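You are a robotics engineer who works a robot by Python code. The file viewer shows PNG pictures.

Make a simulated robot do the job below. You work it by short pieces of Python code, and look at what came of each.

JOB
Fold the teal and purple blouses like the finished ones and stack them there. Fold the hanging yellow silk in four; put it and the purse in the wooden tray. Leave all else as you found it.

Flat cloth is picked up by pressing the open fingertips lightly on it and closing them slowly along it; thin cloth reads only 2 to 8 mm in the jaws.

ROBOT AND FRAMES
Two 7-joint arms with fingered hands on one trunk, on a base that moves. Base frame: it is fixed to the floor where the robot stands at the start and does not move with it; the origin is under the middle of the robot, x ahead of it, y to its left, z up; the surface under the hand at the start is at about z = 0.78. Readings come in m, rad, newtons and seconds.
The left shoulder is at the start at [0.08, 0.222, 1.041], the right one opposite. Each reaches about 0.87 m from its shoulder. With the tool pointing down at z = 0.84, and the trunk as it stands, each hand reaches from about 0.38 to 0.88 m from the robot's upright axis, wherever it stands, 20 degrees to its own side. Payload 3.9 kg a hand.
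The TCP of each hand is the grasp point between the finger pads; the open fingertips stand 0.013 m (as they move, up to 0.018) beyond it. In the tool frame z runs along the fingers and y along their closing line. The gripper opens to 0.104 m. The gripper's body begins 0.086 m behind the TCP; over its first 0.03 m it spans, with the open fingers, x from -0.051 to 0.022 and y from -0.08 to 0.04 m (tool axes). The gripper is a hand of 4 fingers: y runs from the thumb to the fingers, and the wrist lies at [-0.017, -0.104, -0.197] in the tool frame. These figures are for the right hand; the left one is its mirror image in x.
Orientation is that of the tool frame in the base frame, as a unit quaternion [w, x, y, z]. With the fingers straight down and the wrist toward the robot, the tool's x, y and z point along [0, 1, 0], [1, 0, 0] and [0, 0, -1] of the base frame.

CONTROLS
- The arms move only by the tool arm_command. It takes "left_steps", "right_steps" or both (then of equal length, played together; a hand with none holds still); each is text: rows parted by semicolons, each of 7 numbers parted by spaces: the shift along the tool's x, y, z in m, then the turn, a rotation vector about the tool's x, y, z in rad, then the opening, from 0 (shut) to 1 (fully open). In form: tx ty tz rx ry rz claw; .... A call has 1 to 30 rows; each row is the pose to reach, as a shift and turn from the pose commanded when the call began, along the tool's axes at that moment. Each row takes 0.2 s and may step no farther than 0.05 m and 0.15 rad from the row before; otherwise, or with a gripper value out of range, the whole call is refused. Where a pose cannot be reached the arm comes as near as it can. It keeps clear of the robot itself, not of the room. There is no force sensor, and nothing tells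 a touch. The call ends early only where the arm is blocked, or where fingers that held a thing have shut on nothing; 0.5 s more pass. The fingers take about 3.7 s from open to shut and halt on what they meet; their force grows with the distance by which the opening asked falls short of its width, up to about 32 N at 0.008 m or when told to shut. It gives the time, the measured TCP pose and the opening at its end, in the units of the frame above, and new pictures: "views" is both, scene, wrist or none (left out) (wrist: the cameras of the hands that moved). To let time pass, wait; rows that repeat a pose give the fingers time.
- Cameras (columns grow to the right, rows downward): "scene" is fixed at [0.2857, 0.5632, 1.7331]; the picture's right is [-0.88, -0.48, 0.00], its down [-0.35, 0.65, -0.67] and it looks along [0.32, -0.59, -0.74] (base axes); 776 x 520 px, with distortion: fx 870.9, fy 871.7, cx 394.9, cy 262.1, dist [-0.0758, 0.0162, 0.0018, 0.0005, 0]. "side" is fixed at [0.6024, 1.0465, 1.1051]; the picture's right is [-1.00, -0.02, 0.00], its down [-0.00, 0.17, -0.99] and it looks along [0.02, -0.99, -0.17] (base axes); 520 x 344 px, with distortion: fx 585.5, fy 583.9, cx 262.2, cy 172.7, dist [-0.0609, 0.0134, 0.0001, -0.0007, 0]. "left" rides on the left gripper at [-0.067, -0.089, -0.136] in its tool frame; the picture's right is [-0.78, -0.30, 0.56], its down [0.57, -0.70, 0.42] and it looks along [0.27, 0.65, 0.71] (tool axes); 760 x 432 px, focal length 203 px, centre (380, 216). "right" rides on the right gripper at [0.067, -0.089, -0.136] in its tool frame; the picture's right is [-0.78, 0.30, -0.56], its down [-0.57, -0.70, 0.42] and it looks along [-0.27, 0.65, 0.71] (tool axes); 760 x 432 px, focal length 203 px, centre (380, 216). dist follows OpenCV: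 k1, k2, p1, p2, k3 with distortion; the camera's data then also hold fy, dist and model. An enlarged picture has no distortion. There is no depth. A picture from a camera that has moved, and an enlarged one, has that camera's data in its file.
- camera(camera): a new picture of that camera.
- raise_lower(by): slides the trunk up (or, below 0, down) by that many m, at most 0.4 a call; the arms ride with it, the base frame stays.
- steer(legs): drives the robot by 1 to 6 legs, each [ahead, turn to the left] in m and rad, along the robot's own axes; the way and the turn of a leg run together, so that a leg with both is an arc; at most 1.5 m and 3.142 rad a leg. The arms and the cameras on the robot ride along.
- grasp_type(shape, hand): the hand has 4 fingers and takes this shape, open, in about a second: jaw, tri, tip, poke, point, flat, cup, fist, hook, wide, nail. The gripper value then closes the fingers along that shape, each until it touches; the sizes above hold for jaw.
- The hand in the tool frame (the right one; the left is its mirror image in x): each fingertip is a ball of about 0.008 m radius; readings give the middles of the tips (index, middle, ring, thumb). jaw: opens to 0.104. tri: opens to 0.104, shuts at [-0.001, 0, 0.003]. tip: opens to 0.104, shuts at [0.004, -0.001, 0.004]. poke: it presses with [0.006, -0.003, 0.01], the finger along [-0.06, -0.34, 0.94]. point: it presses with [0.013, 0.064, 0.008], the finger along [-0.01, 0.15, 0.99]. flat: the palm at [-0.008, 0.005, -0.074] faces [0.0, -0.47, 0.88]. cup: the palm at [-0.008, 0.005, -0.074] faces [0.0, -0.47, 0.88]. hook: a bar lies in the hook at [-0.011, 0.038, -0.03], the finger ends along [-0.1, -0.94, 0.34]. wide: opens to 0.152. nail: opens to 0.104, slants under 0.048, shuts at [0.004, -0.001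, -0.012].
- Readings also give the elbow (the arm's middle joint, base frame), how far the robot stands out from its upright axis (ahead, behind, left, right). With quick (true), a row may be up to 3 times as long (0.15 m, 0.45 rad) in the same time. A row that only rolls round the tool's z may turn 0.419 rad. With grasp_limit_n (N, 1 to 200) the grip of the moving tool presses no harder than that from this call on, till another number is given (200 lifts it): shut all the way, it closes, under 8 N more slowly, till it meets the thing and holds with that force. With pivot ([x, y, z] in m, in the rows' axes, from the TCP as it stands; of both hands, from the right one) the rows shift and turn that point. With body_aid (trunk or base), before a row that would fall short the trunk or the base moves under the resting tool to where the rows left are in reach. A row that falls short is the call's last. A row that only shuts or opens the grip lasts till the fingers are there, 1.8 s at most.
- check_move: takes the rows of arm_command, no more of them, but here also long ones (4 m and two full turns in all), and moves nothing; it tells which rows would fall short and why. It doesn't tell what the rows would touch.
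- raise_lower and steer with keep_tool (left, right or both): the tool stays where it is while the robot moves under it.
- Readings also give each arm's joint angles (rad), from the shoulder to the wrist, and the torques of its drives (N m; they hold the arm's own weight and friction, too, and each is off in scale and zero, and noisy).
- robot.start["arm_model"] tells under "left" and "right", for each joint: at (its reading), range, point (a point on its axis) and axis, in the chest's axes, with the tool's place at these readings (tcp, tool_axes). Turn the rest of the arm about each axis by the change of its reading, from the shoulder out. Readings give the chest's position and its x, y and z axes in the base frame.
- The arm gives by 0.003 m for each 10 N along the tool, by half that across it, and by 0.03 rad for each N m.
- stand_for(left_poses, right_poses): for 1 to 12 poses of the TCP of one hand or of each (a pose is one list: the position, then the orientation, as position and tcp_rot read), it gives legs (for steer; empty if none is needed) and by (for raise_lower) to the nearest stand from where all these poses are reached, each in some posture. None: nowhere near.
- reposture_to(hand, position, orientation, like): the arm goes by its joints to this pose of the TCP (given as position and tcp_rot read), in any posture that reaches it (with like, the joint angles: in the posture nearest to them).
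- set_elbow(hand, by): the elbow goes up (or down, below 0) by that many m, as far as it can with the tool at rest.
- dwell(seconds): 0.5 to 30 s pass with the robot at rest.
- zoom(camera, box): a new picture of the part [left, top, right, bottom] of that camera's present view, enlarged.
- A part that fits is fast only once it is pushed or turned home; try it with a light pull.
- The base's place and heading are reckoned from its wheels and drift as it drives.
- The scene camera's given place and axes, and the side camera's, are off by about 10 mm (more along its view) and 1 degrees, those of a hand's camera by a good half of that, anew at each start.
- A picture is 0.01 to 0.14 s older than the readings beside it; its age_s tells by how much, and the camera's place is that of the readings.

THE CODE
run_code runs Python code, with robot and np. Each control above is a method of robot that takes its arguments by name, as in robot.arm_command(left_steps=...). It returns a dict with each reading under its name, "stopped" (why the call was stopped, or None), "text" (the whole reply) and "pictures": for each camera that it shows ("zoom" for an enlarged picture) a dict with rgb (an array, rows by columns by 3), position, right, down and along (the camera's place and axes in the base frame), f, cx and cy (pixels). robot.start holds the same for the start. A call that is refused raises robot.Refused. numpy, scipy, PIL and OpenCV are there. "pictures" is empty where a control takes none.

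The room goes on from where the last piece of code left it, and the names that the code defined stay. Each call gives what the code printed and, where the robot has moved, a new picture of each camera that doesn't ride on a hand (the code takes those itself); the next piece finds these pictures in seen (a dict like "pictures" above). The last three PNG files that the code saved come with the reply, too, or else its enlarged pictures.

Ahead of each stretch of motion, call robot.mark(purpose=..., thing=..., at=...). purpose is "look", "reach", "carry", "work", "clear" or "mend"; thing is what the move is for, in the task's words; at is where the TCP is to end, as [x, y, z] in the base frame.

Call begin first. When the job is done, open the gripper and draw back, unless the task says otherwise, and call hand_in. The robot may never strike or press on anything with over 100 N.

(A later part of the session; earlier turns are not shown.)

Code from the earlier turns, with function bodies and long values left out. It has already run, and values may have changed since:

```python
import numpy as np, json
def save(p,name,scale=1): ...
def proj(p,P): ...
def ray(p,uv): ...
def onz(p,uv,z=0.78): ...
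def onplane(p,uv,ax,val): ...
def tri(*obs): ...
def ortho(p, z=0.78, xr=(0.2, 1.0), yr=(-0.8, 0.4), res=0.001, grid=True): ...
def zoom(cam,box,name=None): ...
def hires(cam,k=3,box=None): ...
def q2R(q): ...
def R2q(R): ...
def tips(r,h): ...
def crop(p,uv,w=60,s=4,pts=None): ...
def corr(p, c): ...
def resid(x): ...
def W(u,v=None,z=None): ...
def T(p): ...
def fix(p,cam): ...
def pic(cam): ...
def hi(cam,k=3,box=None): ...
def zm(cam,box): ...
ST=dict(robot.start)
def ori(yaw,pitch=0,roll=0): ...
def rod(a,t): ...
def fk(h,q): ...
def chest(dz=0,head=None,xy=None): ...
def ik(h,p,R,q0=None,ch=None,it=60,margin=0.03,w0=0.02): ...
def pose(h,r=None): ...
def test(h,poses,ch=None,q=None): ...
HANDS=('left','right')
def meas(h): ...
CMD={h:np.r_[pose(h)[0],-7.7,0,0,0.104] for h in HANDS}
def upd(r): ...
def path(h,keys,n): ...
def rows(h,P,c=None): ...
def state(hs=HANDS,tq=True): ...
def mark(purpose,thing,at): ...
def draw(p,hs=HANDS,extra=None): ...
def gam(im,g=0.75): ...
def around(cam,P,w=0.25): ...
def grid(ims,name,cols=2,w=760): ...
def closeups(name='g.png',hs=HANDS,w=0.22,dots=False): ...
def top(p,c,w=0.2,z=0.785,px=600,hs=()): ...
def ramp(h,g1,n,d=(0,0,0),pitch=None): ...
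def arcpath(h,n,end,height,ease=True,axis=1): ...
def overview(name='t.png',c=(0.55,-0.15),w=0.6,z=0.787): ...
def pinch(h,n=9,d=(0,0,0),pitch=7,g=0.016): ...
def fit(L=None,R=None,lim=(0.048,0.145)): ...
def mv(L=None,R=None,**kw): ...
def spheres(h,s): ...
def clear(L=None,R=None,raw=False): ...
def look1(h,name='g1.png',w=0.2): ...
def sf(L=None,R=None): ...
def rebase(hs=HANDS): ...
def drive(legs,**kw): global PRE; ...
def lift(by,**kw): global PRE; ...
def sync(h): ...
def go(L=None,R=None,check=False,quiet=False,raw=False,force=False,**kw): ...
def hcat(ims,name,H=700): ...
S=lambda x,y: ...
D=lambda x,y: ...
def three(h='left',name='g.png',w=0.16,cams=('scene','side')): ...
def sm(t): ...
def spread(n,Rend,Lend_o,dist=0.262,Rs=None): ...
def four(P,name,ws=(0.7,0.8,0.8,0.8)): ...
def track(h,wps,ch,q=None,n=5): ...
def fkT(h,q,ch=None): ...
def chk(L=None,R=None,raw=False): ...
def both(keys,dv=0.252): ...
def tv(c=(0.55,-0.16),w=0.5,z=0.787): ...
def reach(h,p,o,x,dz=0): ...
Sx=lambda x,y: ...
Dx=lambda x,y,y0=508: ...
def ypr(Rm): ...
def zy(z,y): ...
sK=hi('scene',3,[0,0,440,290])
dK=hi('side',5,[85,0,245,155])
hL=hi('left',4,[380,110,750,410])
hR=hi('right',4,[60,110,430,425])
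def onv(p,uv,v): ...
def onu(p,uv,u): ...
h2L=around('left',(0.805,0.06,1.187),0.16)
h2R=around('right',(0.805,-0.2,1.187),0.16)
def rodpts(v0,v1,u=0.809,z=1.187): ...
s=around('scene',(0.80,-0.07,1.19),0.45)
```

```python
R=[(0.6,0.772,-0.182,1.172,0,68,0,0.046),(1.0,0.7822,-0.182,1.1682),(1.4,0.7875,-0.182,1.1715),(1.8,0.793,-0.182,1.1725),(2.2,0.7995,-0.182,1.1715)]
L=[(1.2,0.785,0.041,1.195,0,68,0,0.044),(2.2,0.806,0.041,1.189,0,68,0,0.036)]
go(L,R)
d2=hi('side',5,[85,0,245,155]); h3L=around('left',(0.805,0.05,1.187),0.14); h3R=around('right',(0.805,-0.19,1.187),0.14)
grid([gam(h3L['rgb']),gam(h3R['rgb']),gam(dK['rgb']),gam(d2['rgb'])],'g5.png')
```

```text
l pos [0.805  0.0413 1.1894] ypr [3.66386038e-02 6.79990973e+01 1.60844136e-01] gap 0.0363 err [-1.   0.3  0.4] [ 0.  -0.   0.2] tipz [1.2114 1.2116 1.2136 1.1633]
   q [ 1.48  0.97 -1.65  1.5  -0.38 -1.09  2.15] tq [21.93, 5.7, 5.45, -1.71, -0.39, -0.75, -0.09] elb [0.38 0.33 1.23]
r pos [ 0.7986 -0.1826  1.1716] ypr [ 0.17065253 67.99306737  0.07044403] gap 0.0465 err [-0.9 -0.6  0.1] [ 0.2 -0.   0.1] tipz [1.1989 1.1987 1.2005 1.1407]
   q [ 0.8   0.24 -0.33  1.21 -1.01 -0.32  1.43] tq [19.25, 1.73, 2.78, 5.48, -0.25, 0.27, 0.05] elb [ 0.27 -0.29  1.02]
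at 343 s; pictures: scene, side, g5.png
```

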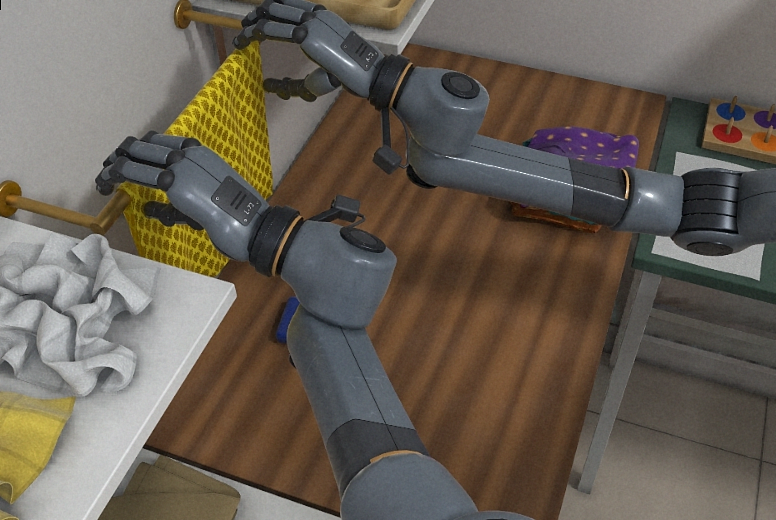

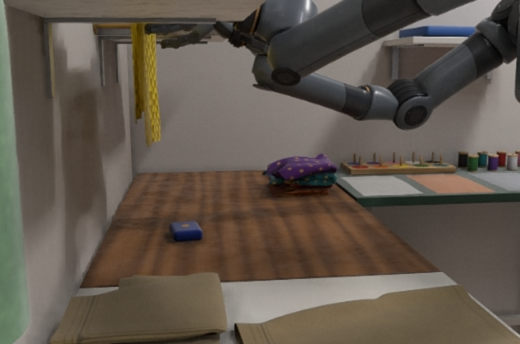

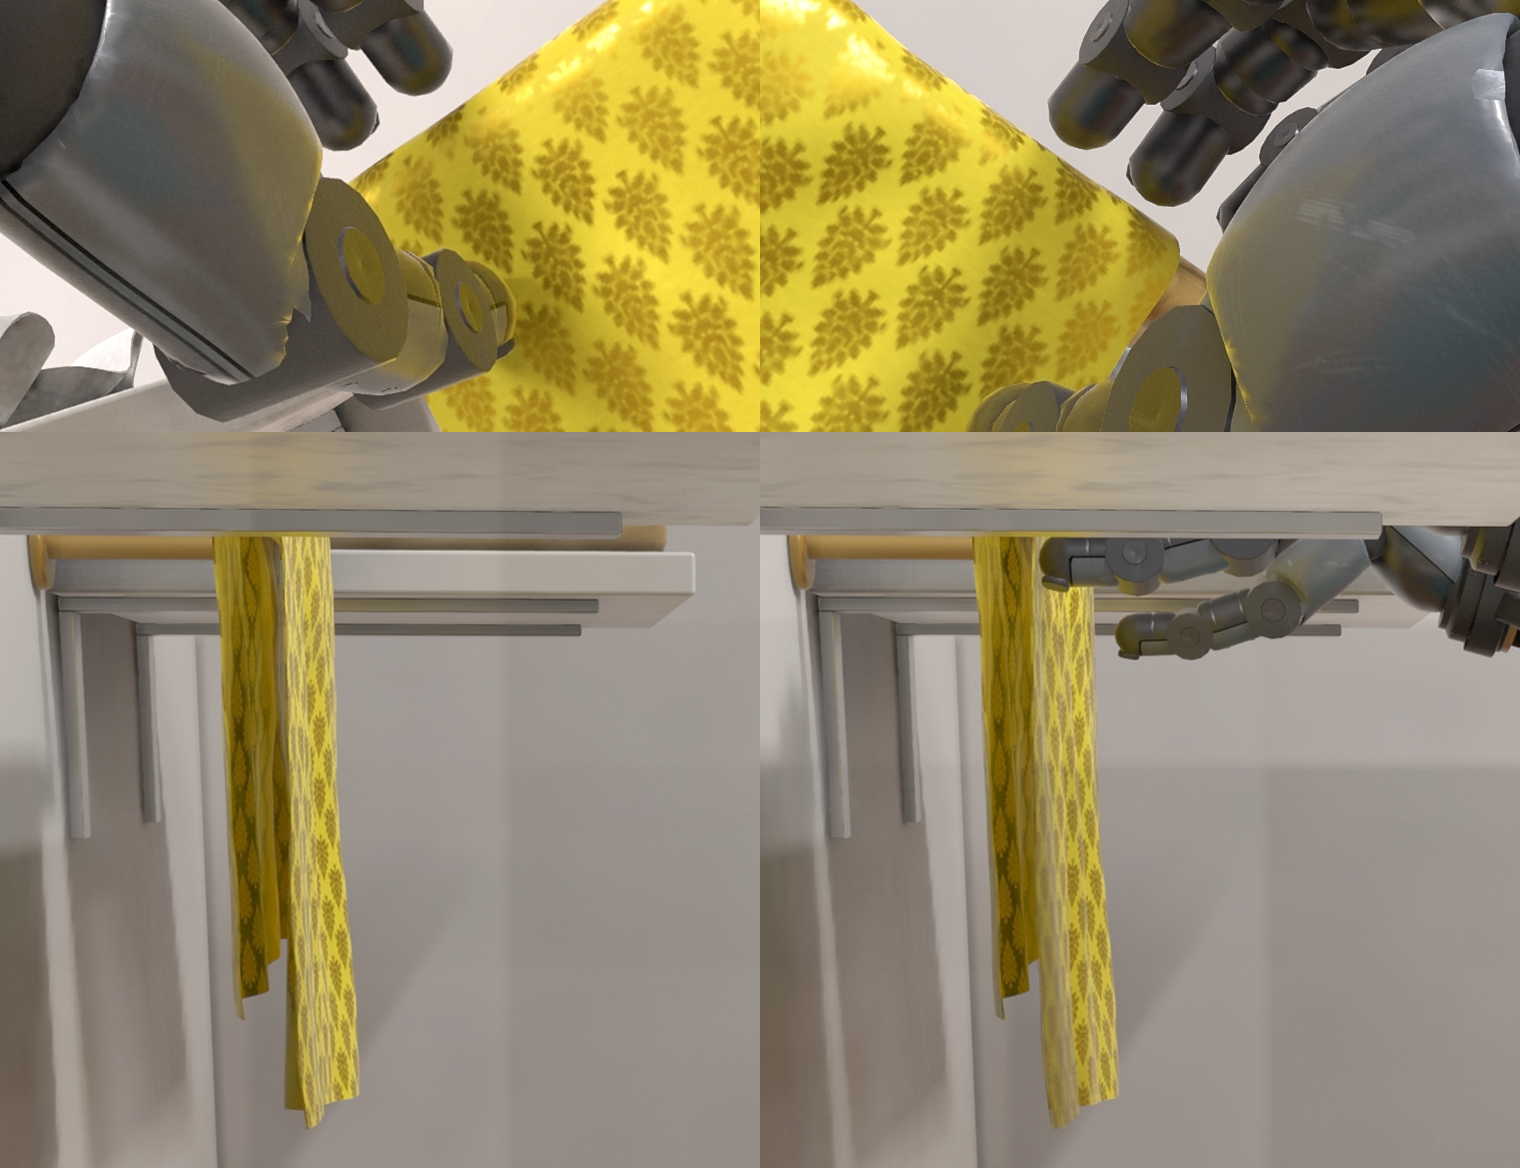

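```python
from scipy.optimize import least_squares
def sil(p,uv,sign):
    """plane through the camera along v that holds this ray; returns normal in (u,z) and offset"""
    d=ray(p,uv); n=np.array([-d[2],d[0]]); n/=np.linalg.norm(n); return sign*n,sign*n@p['position'][[0,2]]
def fitrod(obs,r=None):
    f=lambda x:[c-n@x[:2]-(x[2] if r is None else r)-e for (n,c),e in obs]
    s=least_squares(f,[0.808,1.185,0.008]); return s.x.round(4),s.fun.round(4)
T_=0.001
obsR=[(sil(hR,(1000,567),1),T_),(sil(hR,(1175,686),1),0),(sil(hR,(1160,724),-1),0),(sil(h2R,(200,68),1),T_),(sil(h2R,(415,238),1),0),(sil(h3R,(300,152),1),T_),(sil(h3R,(435,270),1),0)]
obsL=[(sil(hL,(300,520),1),T_),(sil(hL,(125,634),1),0),(sil(hL,(140,668),-1),0),(sil(h2L,(560,44),1),T_),(sil(h2L,(355,192),1),0),(sil(h3L,(500,82),1),T_)]
print('R',fitrod(obsR),[ (o[0][0].round(2)) for o in obsR]); print('L',fitrod(obsL))
print(T(tips(ST,'right')).round(4),T(tips(ST,'left')).round(4))
grid([gam(draw(h3L,extra=rodpts(0.012,0.112,0.808,1.19))),gam(draw(h3R,extra=rodpts(-0.25,-0.15,0.808,1.184)))]+[gam(draw(around('scene',pose(h)[0],0.16),extra=rodpts(v-0.05,v+0.05,0.808,1.186))) for h,v in (('left',0.06),('right',-0.2))],'g6.png')
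```

```text
R (array([0.8177, 1.1819, 0.0081]), array([ 0.0016, -0.002 ,  0.    ,  0.0036, -0.0017,  0.0007, -0.0023])) [array([0.21, 0.98]), array([0.22, 0.98]), array([-0.27, -0.96]), array([-0.12,  0.99]), array([-0.09,  1.  ]), array([-0.28,  0.96]), array([-0.25,  0.97])]
L (array([0.8099, 1.1884, 0.0071]), array([ 0.0004, -0.0004,  0.    ,  0.0006, -0.0004, -0.0002]))
[[ 0.8144 -0.1728  1.1989]
 [ 0.8138 -0.1939  1.1987]
 [ 0.8102 -0.2143  1.2005]
 [ 0.7892 -0.1826  1.1407]] [[0.8186 0.0331 1.2114]
 [0.8189 0.0522 1.2116]
 [0.8148 0.0731 1.2136]
 [0.7981 0.0408 1.1633]]
at 343 s; pictures: g6.png
```

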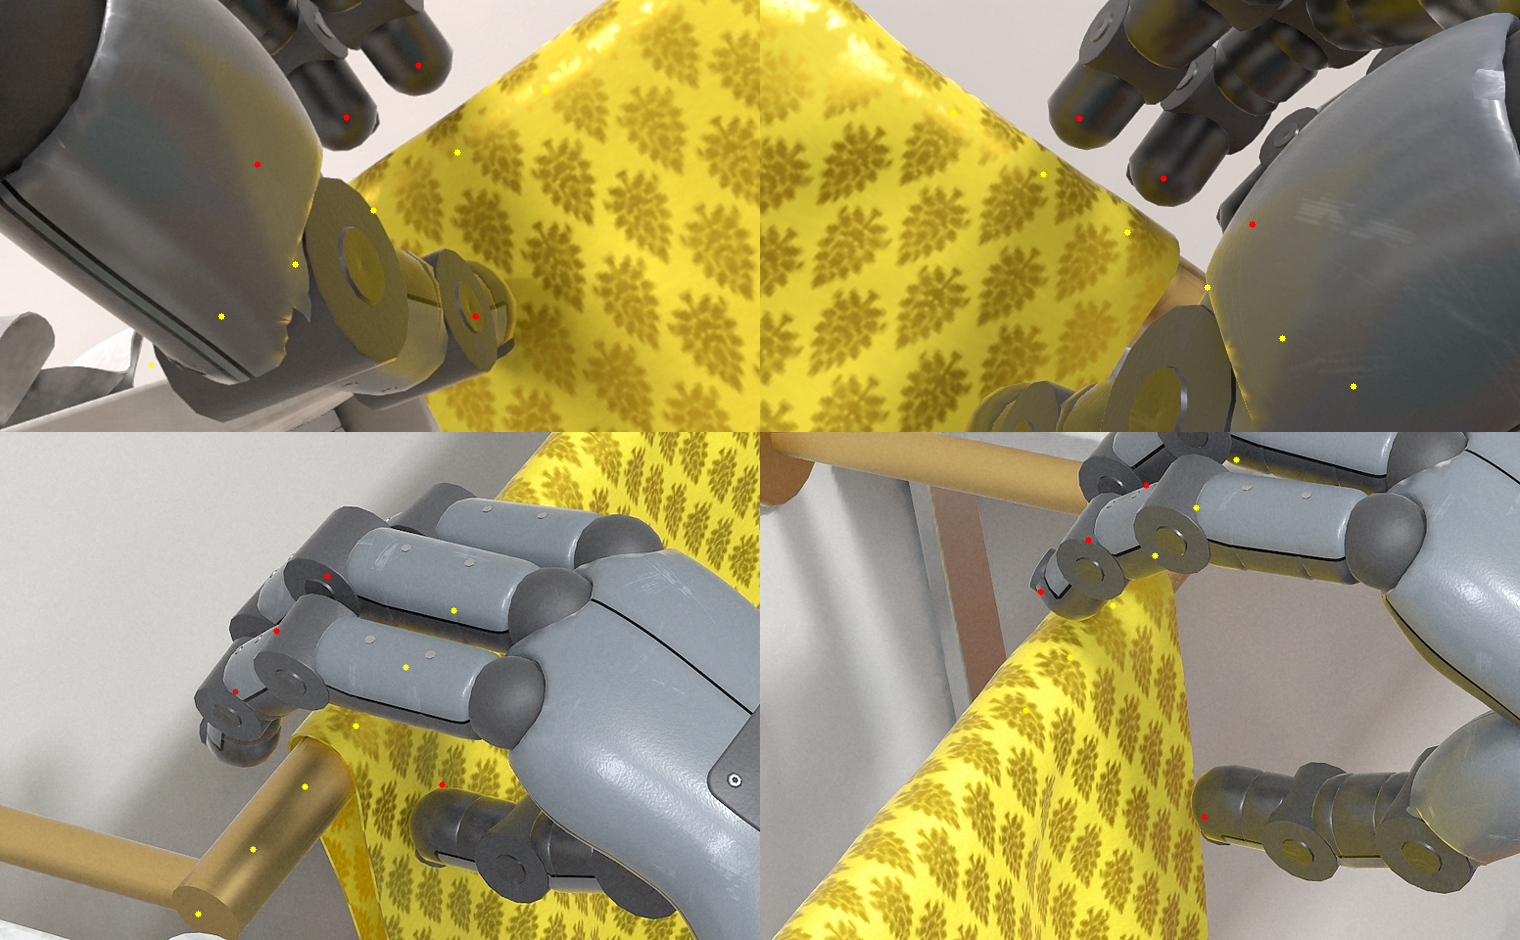

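```python
import inspect
print(CMD)
state()
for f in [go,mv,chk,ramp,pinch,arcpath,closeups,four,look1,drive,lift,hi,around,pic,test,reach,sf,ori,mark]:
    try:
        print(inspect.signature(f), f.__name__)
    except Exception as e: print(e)
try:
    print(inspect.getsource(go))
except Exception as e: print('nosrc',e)
pl=pic('left'); pr=pic('right'); ps=pic('scene'); pd=pic('side')
from PIL import Image
Image.fromarray(ps['rgb']).save('sc.png')
Image.fromarray(np.vstack([pl['rgb'],pr['rgb']])).save('wr.png')
Image.fromarray(pd['rgb']).save('sd.png')
```

```text
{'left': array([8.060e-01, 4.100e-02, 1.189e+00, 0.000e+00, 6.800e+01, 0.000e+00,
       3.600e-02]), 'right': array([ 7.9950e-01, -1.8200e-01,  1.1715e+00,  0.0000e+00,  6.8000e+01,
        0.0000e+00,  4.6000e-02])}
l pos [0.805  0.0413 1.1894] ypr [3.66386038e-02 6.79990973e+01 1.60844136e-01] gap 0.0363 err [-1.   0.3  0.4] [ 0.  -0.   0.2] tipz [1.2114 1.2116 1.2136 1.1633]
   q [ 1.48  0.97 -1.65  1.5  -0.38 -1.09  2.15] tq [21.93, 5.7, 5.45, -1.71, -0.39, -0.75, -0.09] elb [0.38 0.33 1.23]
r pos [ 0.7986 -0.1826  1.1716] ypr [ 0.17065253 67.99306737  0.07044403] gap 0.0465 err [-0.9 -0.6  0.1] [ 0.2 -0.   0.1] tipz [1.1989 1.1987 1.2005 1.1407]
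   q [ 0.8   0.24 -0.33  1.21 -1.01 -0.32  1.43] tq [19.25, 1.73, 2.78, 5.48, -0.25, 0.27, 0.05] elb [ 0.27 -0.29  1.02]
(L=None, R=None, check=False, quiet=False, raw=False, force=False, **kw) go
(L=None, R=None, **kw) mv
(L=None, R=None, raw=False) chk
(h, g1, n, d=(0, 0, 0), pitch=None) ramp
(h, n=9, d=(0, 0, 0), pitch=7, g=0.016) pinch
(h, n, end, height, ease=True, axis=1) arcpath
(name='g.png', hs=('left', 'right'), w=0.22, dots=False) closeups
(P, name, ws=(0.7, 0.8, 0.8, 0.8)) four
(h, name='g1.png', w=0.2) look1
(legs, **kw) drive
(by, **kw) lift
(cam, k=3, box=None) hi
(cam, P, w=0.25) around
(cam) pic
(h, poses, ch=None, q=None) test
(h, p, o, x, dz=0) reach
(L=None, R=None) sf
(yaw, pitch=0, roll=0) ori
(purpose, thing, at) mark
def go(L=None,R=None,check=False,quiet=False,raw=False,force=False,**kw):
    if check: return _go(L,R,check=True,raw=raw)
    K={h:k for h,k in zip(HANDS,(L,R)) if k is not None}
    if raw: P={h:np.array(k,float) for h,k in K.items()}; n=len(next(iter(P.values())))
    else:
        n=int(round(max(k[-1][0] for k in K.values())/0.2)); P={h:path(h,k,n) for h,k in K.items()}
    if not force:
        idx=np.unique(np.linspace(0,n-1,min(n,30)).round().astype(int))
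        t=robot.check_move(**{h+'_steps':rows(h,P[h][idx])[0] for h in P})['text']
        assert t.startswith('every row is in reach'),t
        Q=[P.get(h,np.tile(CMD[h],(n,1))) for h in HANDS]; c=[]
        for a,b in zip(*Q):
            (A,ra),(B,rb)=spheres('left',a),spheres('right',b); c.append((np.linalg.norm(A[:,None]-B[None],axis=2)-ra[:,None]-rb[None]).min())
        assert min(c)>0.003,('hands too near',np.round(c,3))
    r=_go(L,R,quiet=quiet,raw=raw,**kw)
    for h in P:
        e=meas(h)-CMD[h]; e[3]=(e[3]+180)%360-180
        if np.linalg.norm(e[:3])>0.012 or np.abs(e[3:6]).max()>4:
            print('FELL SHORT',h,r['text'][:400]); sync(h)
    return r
at 343 s; pictures: sc.png, wr.png, sd.png
```

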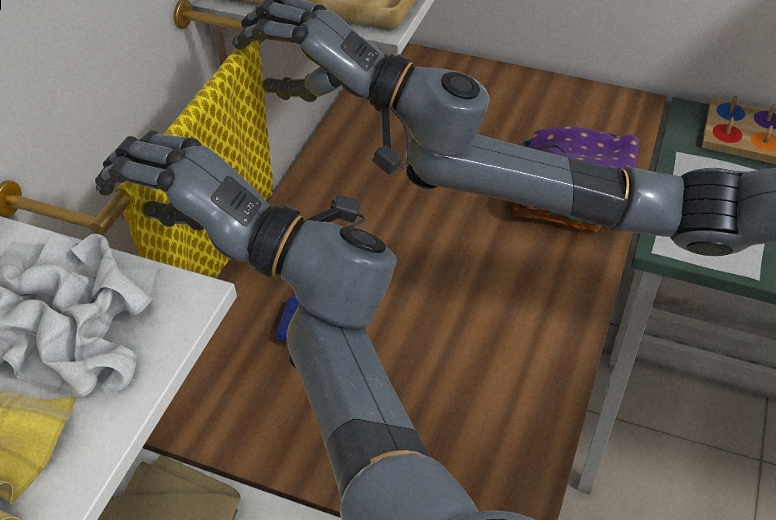

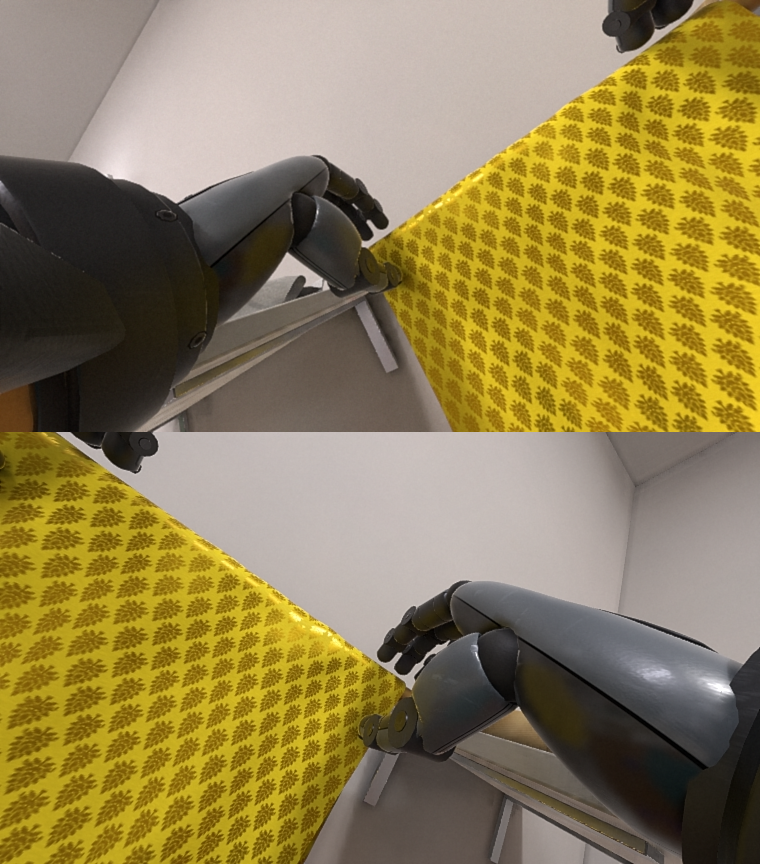

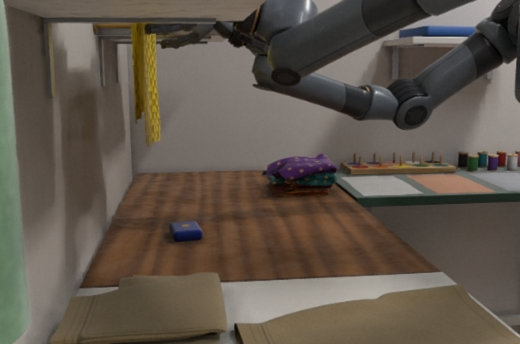

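```python
closeups('g.png',w=0.25)
```

```text
at 343 s; pictures: g.png
```

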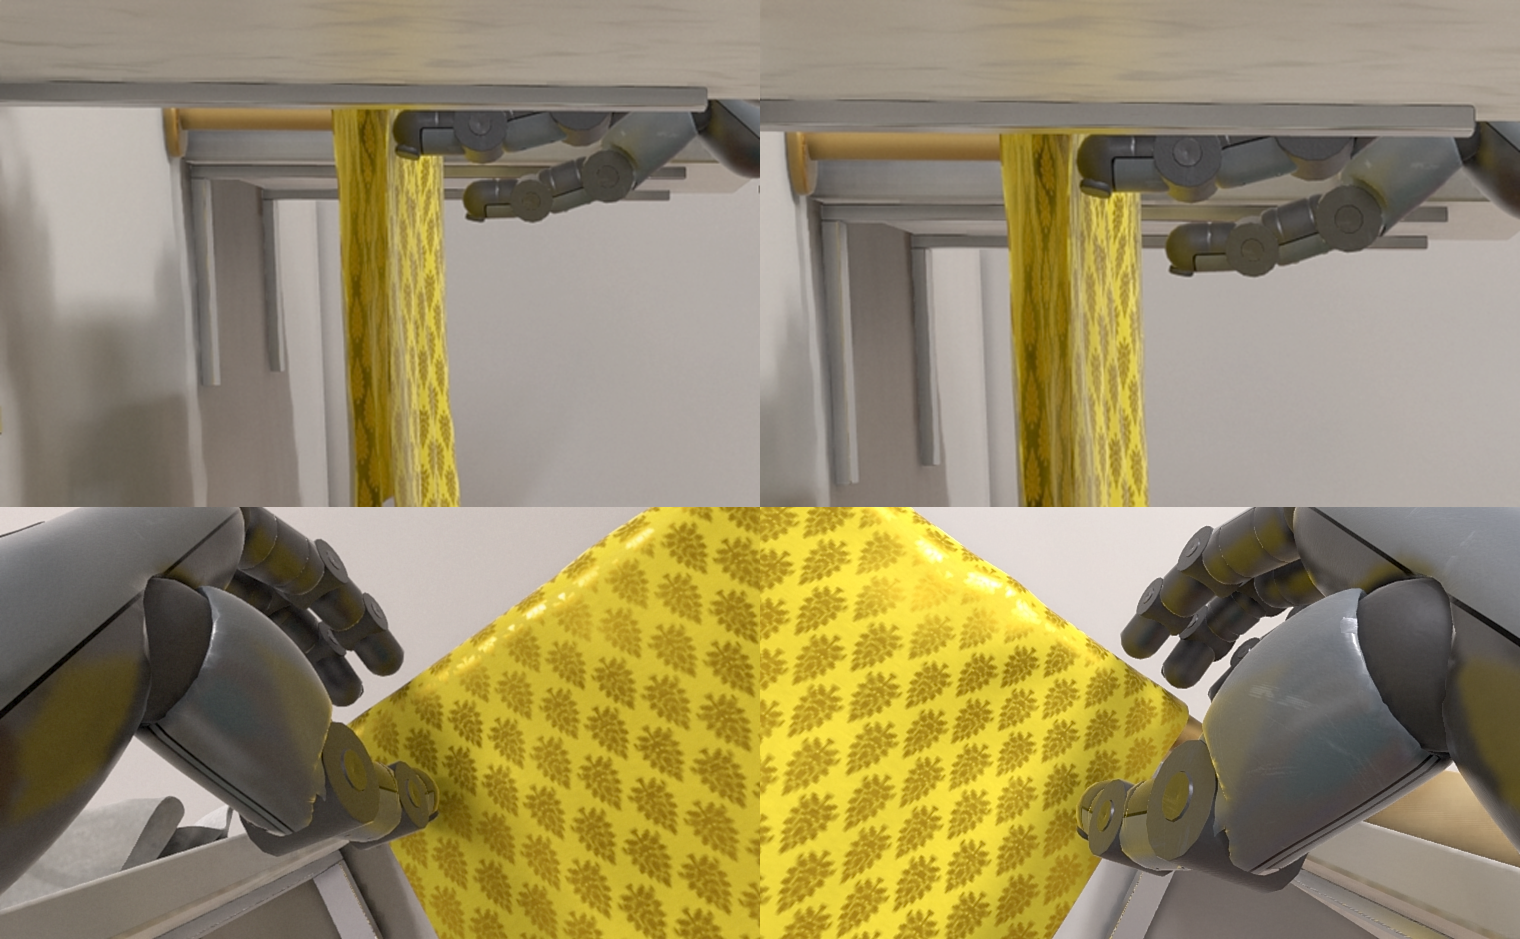

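```python
b0=around('side',(0.81,-0.07,1.02),0.35); s0=around('scene',(0.81,-0.1,1.1),0.45); r0=hi('right',2)
A=np.array([0.814,1.180]); off=np.array([0.0145,0.0273])
F=[(0.808,1.199),(0.8025,1.195)]+[A+0.0145*np.array([np.sin(t),np.cos(t)]) for t in np.radians([-48,-35,-22,-9,4,14,22])]
R=[[f[0]-off[0],-0.182,f[1]-off[1],0,68,0,0.046] for f in F]
L=ramp('left',0.014,len(R),(0.003,0,-0.001))
mark('work','yellow silk',R[-1][:3])
go(L,R,raw=True,grasp_limit_n=10)
b1=around('side',(0.81,-0.07,1.02),0.35); s1=around('scene',(0.81,-0.1,1.1),0.45)
grid([gam(x['rgb']) for x in (b0,b1,s0,s1)],'g1.png')
closeups('g.png',w=0.2)
```

```text
l pos [0.8068 0.0415 1.1892] ypr [-0.07400276 68.10973862  0.13158373] gap 0.0171 err [-2.2  0.5  1.2] [-0.1  0.1  0.1] tipz [1.2028 1.2028 1.2012 1.1755]
   q [ 1.48  0.96 -1.65  1.48 -0.38 -1.08  2.15] tq [22.24, 6.19, 4.86, -1.96, -0.11, -0.59, -0.07] elb [0.38 0.33 1.23]
r pos [ 0.8029 -0.1823  1.1673] ypr [5.99684732e-02 6.81037514e+01 4.10275151e-02] gap 0.0469 err [-2.  -0.3  1.2] [0.1 0.1 0. ] tipz [1.1946 1.1958 1.1962 1.1364]
   q [ 0.81  0.22 -0.3   1.17 -1.09 -0.29  1.48] tq [18.34, 1.28, 2.43, 4.91, -0.27, 0.3, 0.11] elb [ 0.27 -0.28  1.02]
at 346 s; pictures: scene, side, g1.png, g.png
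```

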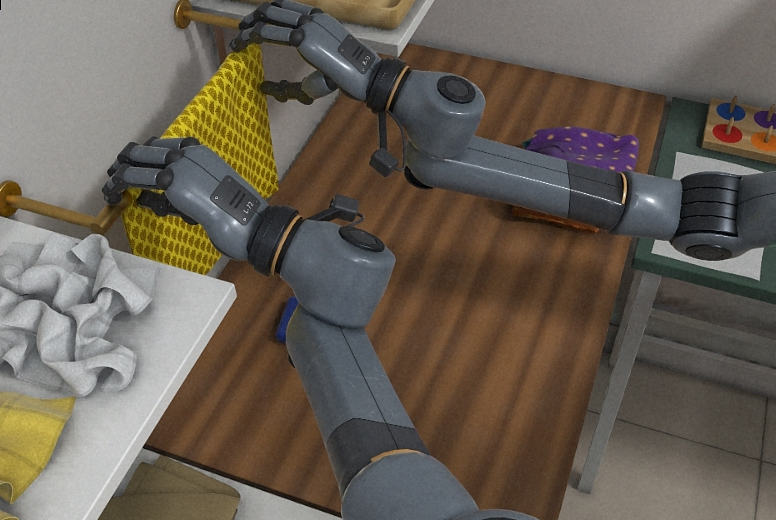

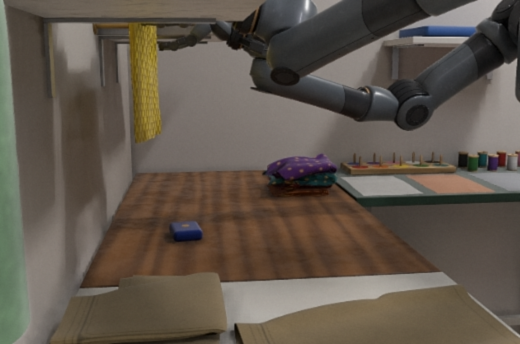

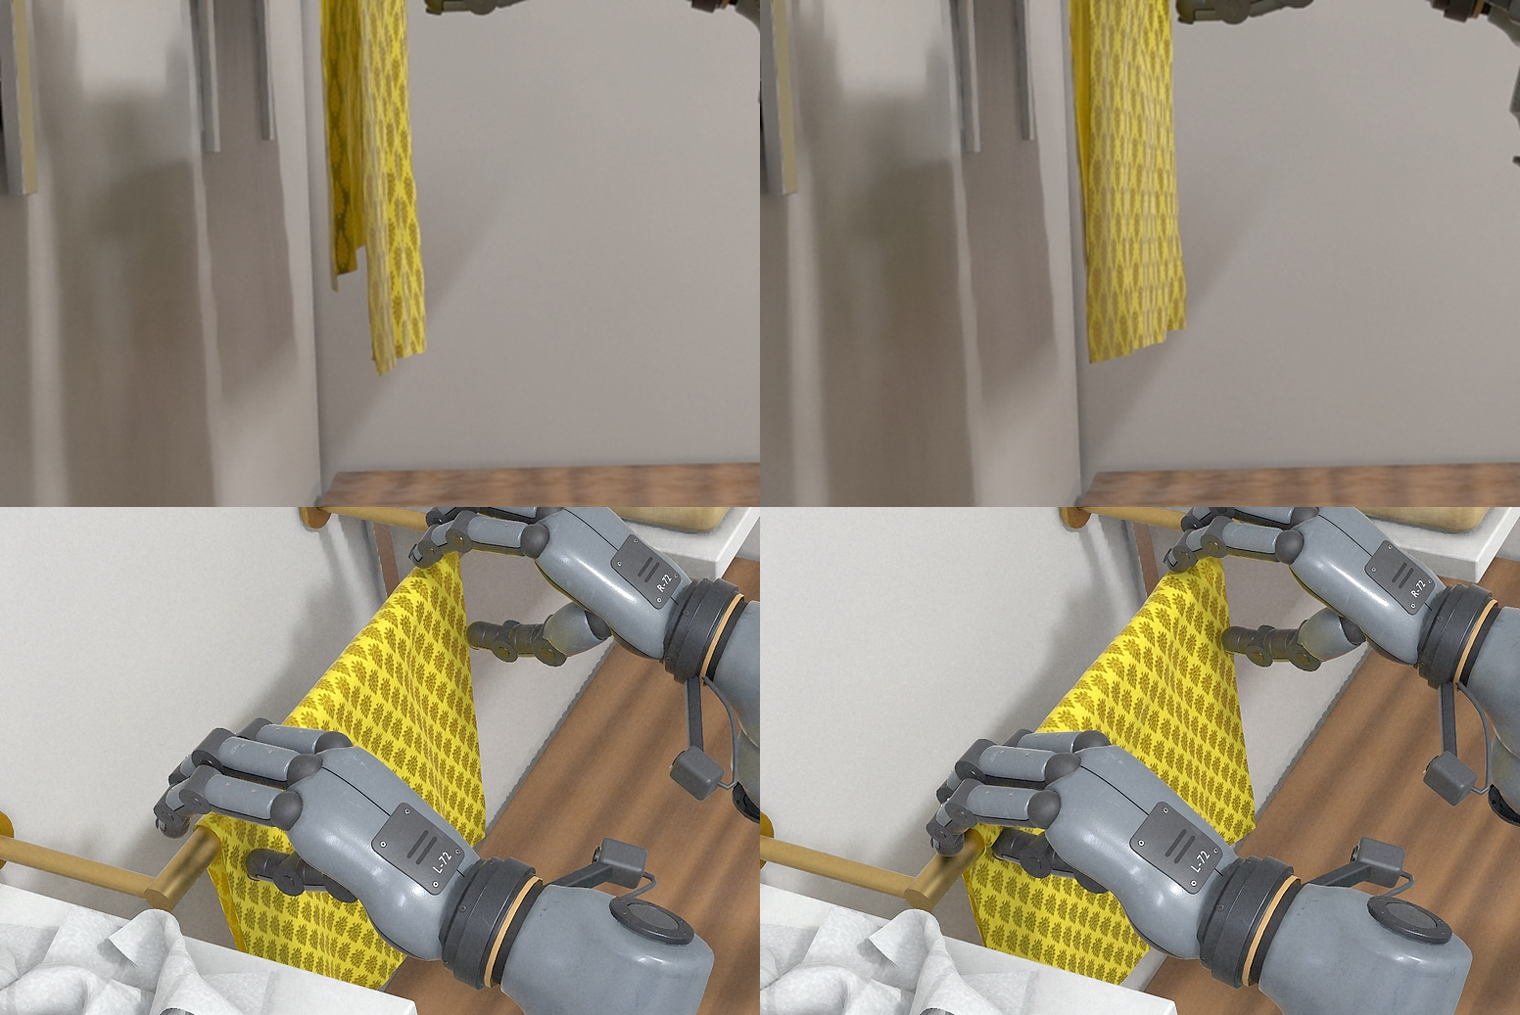

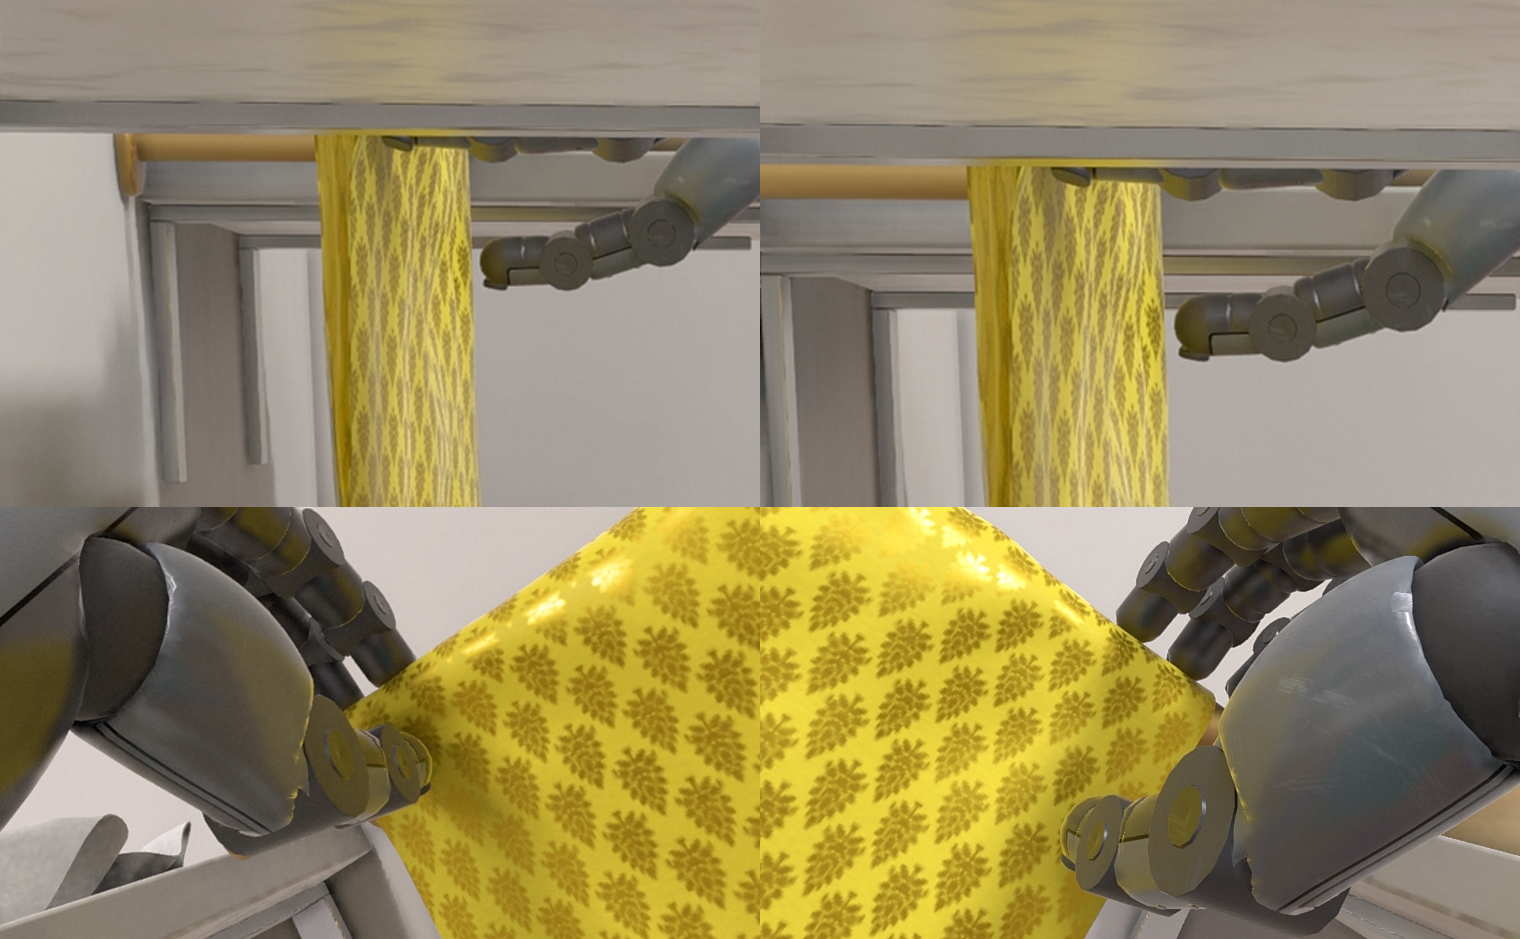

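```python
c=CMD['right']
R=ramp('right',0.014,8,(0.8165-c[0],0,1.1795-c[2]))
mark('reach','yellow silk',R[-1][:3])
go(None,R,raw=True,grasp_limit_n=10)
b2=around('side',(0.81,-0.07,1.02),0.35); s2=around('scene',(0.81,-0.1,1.15),0.4)
hcat([gam(b2['rgb']),gam(s2['rgb'])],'g1.png') if False else grid([gam(x['rgb']) for x in (b1,b2,s1,s2)],'g1.png')
closeups('g.png',w=0.2)
for h in HANDS: print(h,T(tips(ST,h)).round(4))
```

```text
r pos [ 0.8117 -0.1816  1.1809] ypr [5.99684732e-02 6.81037514e+01 4.10275151e-02] gap 0.019 err [-4.8  0.4  1.4] [0.1 0.1 0. ] tipz [1.1947 1.1946 1.1939 1.1661]
   q [ 0.86  0.23 -0.31  1.12 -1.06 -0.29  1.48] tq [19.73, 2.35, 3.03, 4.57, -0.19, 0.11, 0.09] elb [ 0.28 -0.28  1.03]
left [[0.8148 0.0328 1.2023]
 [0.815  0.0518 1.2019]
 [0.8115 0.0705 1.2008]
 [0.8031 0.0398 1.1762]]
right [[ 0.8211 -0.1743  1.1947]
 [ 0.8199 -0.1917  1.1946]
 [ 0.8165 -0.2125  1.1939]
 [ 0.8074 -0.1814  1.1661]]
at 348 s; pictures: scene, side, g1.png, g.png
```

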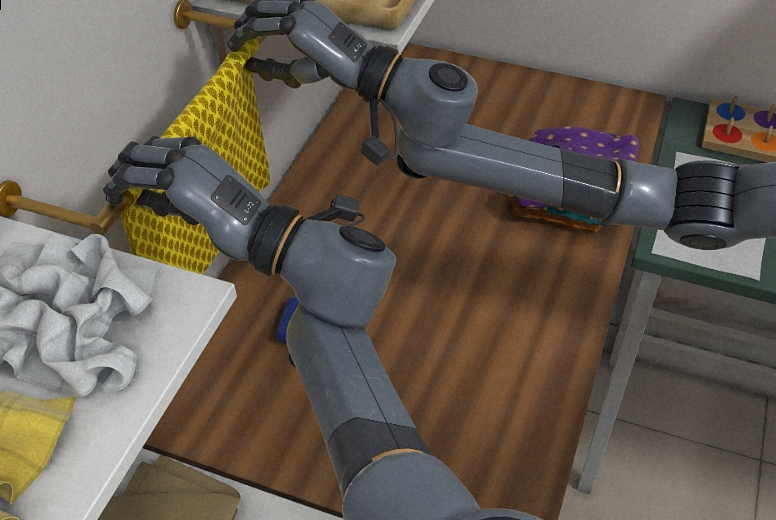

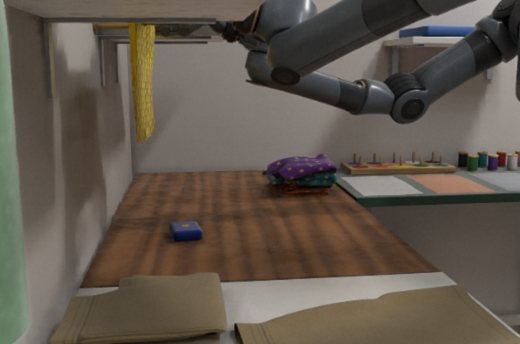

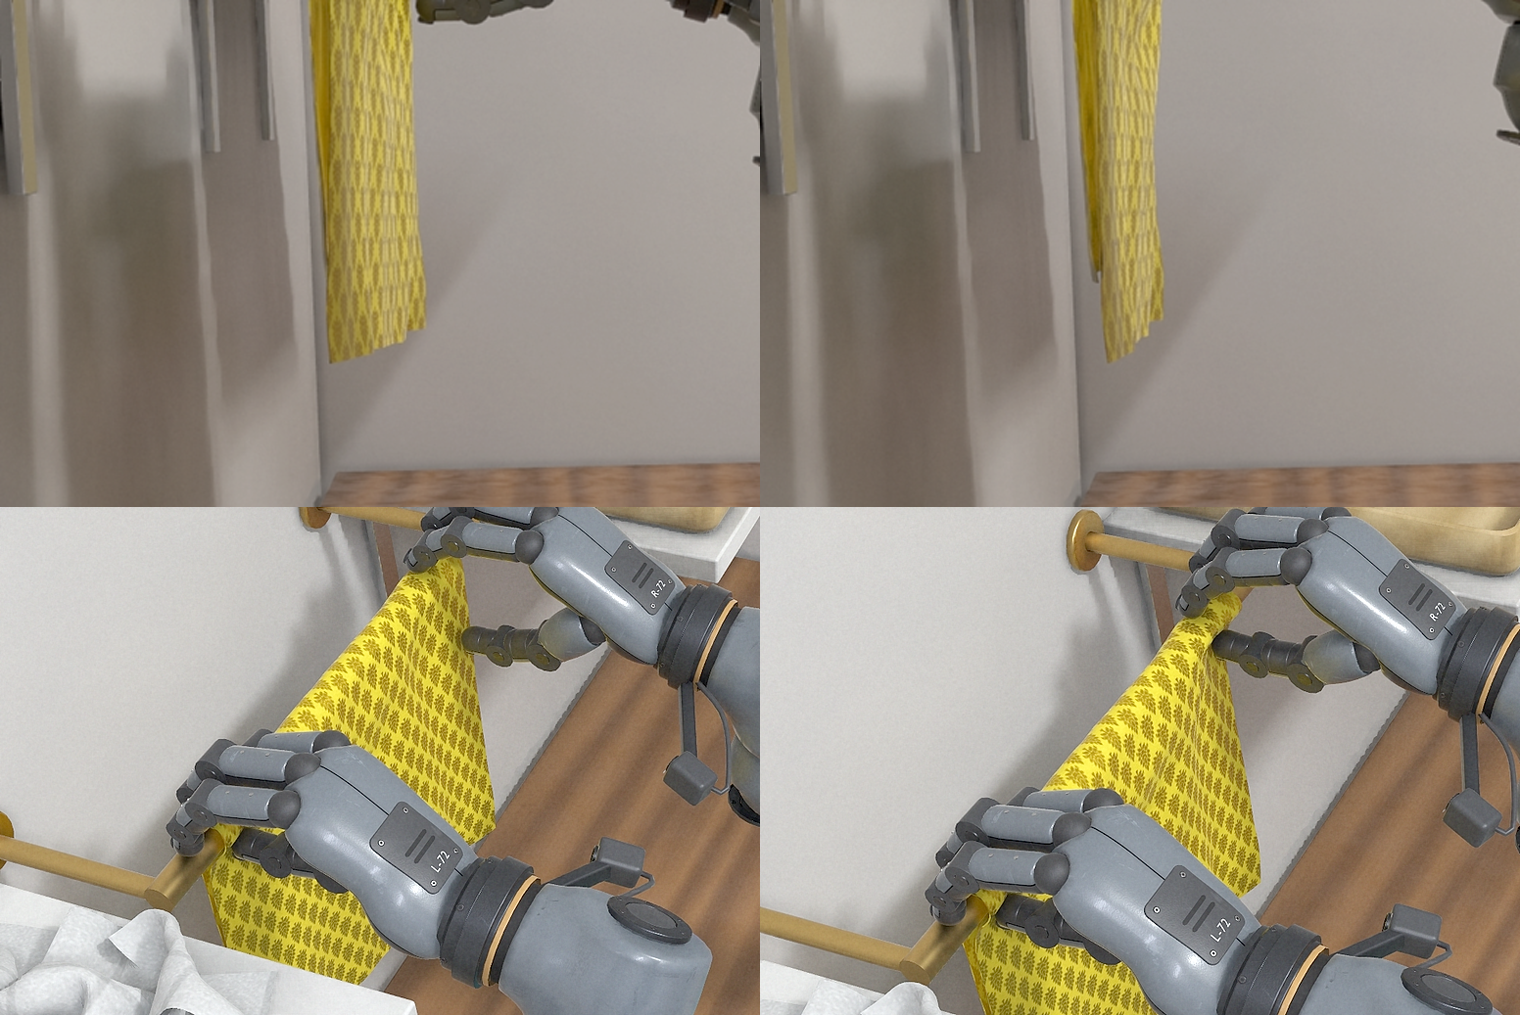

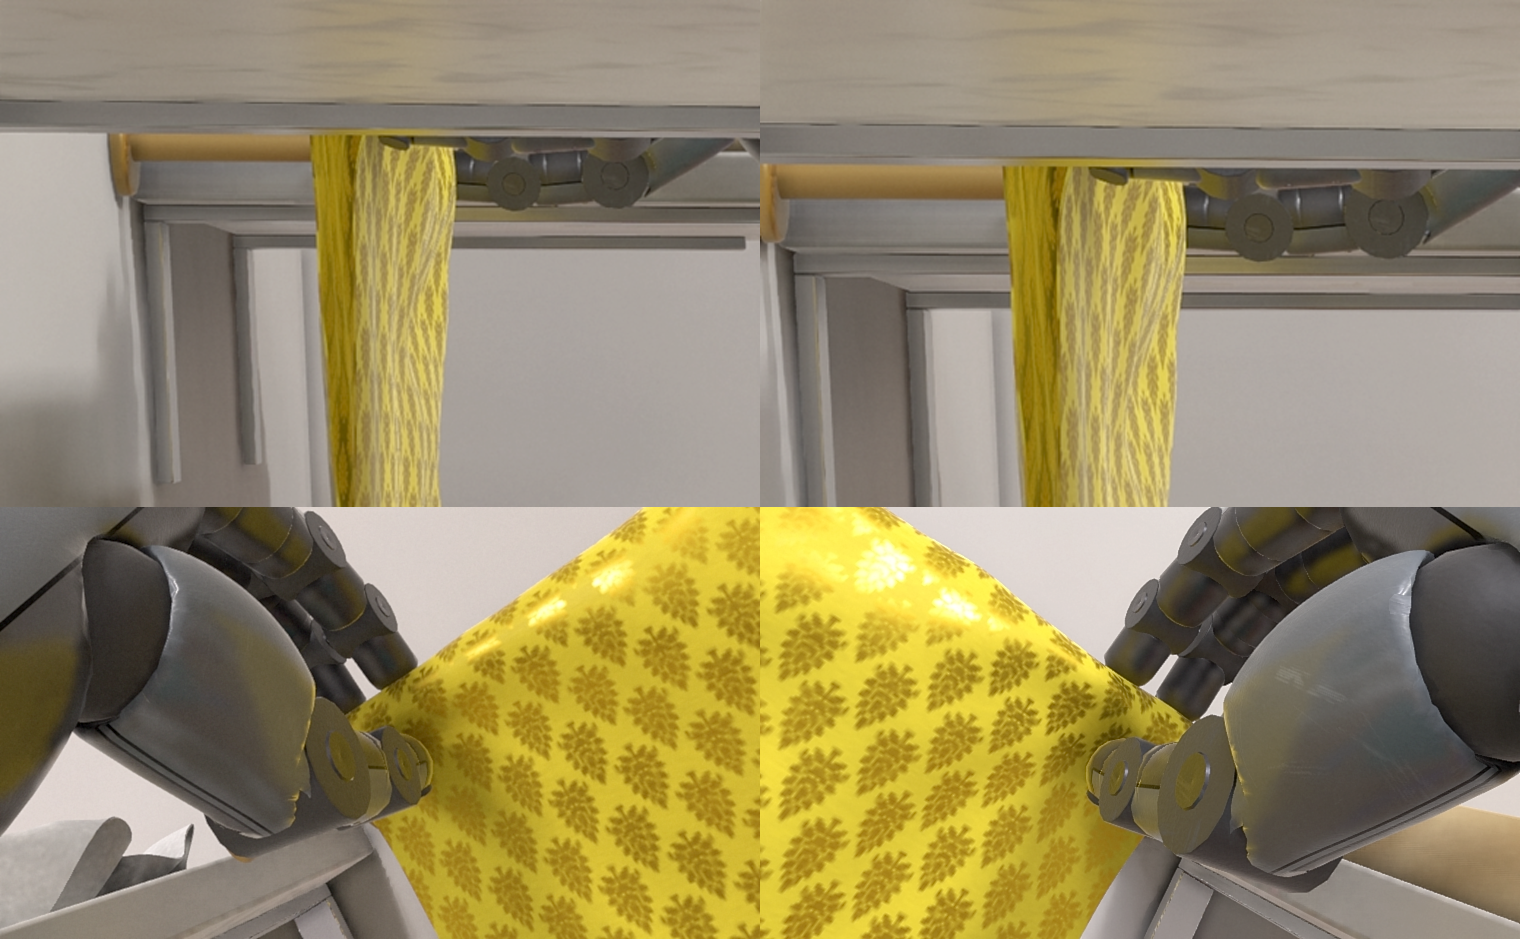

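```python
def back(h,n,d):
    P=ramp(h,0,n,(-0.927*d,0,0.375*d))
    for i,p in enumerate(P): p[6]=max(0,0.014-0.005*(i+1))
    return P
L=back('left',12,0.022); R=back('right',12,0.025)
mark('reach','yellow silk',R[-1][:3])
go(L,R,raw=True,grasp_limit_n=10)
b3=around('side',(0.81,-0.07,1.05),0.45); s3=around('scene',(0.81,-0.1,1.15),0.4)
grid([gam(x['rgb']) for x in (b2,b3,s2,s3)],'g1.png')
closeups('g.png',w=0.16)
for h in HANDS: print(h,T(tips(ST,h)).round(4))
```

```text
l pos [0.7881 0.0419 1.1966] ypr [3.66386038e-02 6.79990973e+01 1.60844136e-01] gap 0.008 err [-0.5  0.9  0.3] [ 0.  -0.   0.2] tipz [1.2042 1.2046 1.2041 1.192 ]
   q [ 1.48  1.01 -1.63  1.58 -0.37 -1.12  2.11] tq [22.12, 6.18, 5.24, -1.41, -0.51, -0.73, -0.07] elb [0.37 0.34 1.23]
r pos [ 0.7925 -0.1819  1.1888] ypr [ 1.22370783e-01  6.80554413e+01 -1.14459015e-03] gap 0.0047 err [-0.9  0.1 -0.1] [ 0.1  0.1 -0. ] tipz [1.1959 1.1972 1.199  1.1821]
   q [ 0.82  0.28 -0.38  1.27 -0.88 -0.38  1.35] tq [18.78, 2.96, 3.2, 5.29, -0.52, 0.33, 0.1] elb [ 0.27 -0.3   1.02]
left [[0.7932 0.0342 1.2042]
 [0.794  0.0525 1.2046]
 [0.7898 0.0714 1.2041]
 [0.7859 0.0416 1.192 ]]
right [[ 0.7987 -0.1744  1.1959]
 [ 0.8005 -0.1928  1.1972]
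 [ 0.7948 -0.2117  1.199 ]
 [ 0.7916 -0.1811  1.1821]]
at 351 s; pictures: scene, side, g1.png, g.png
```

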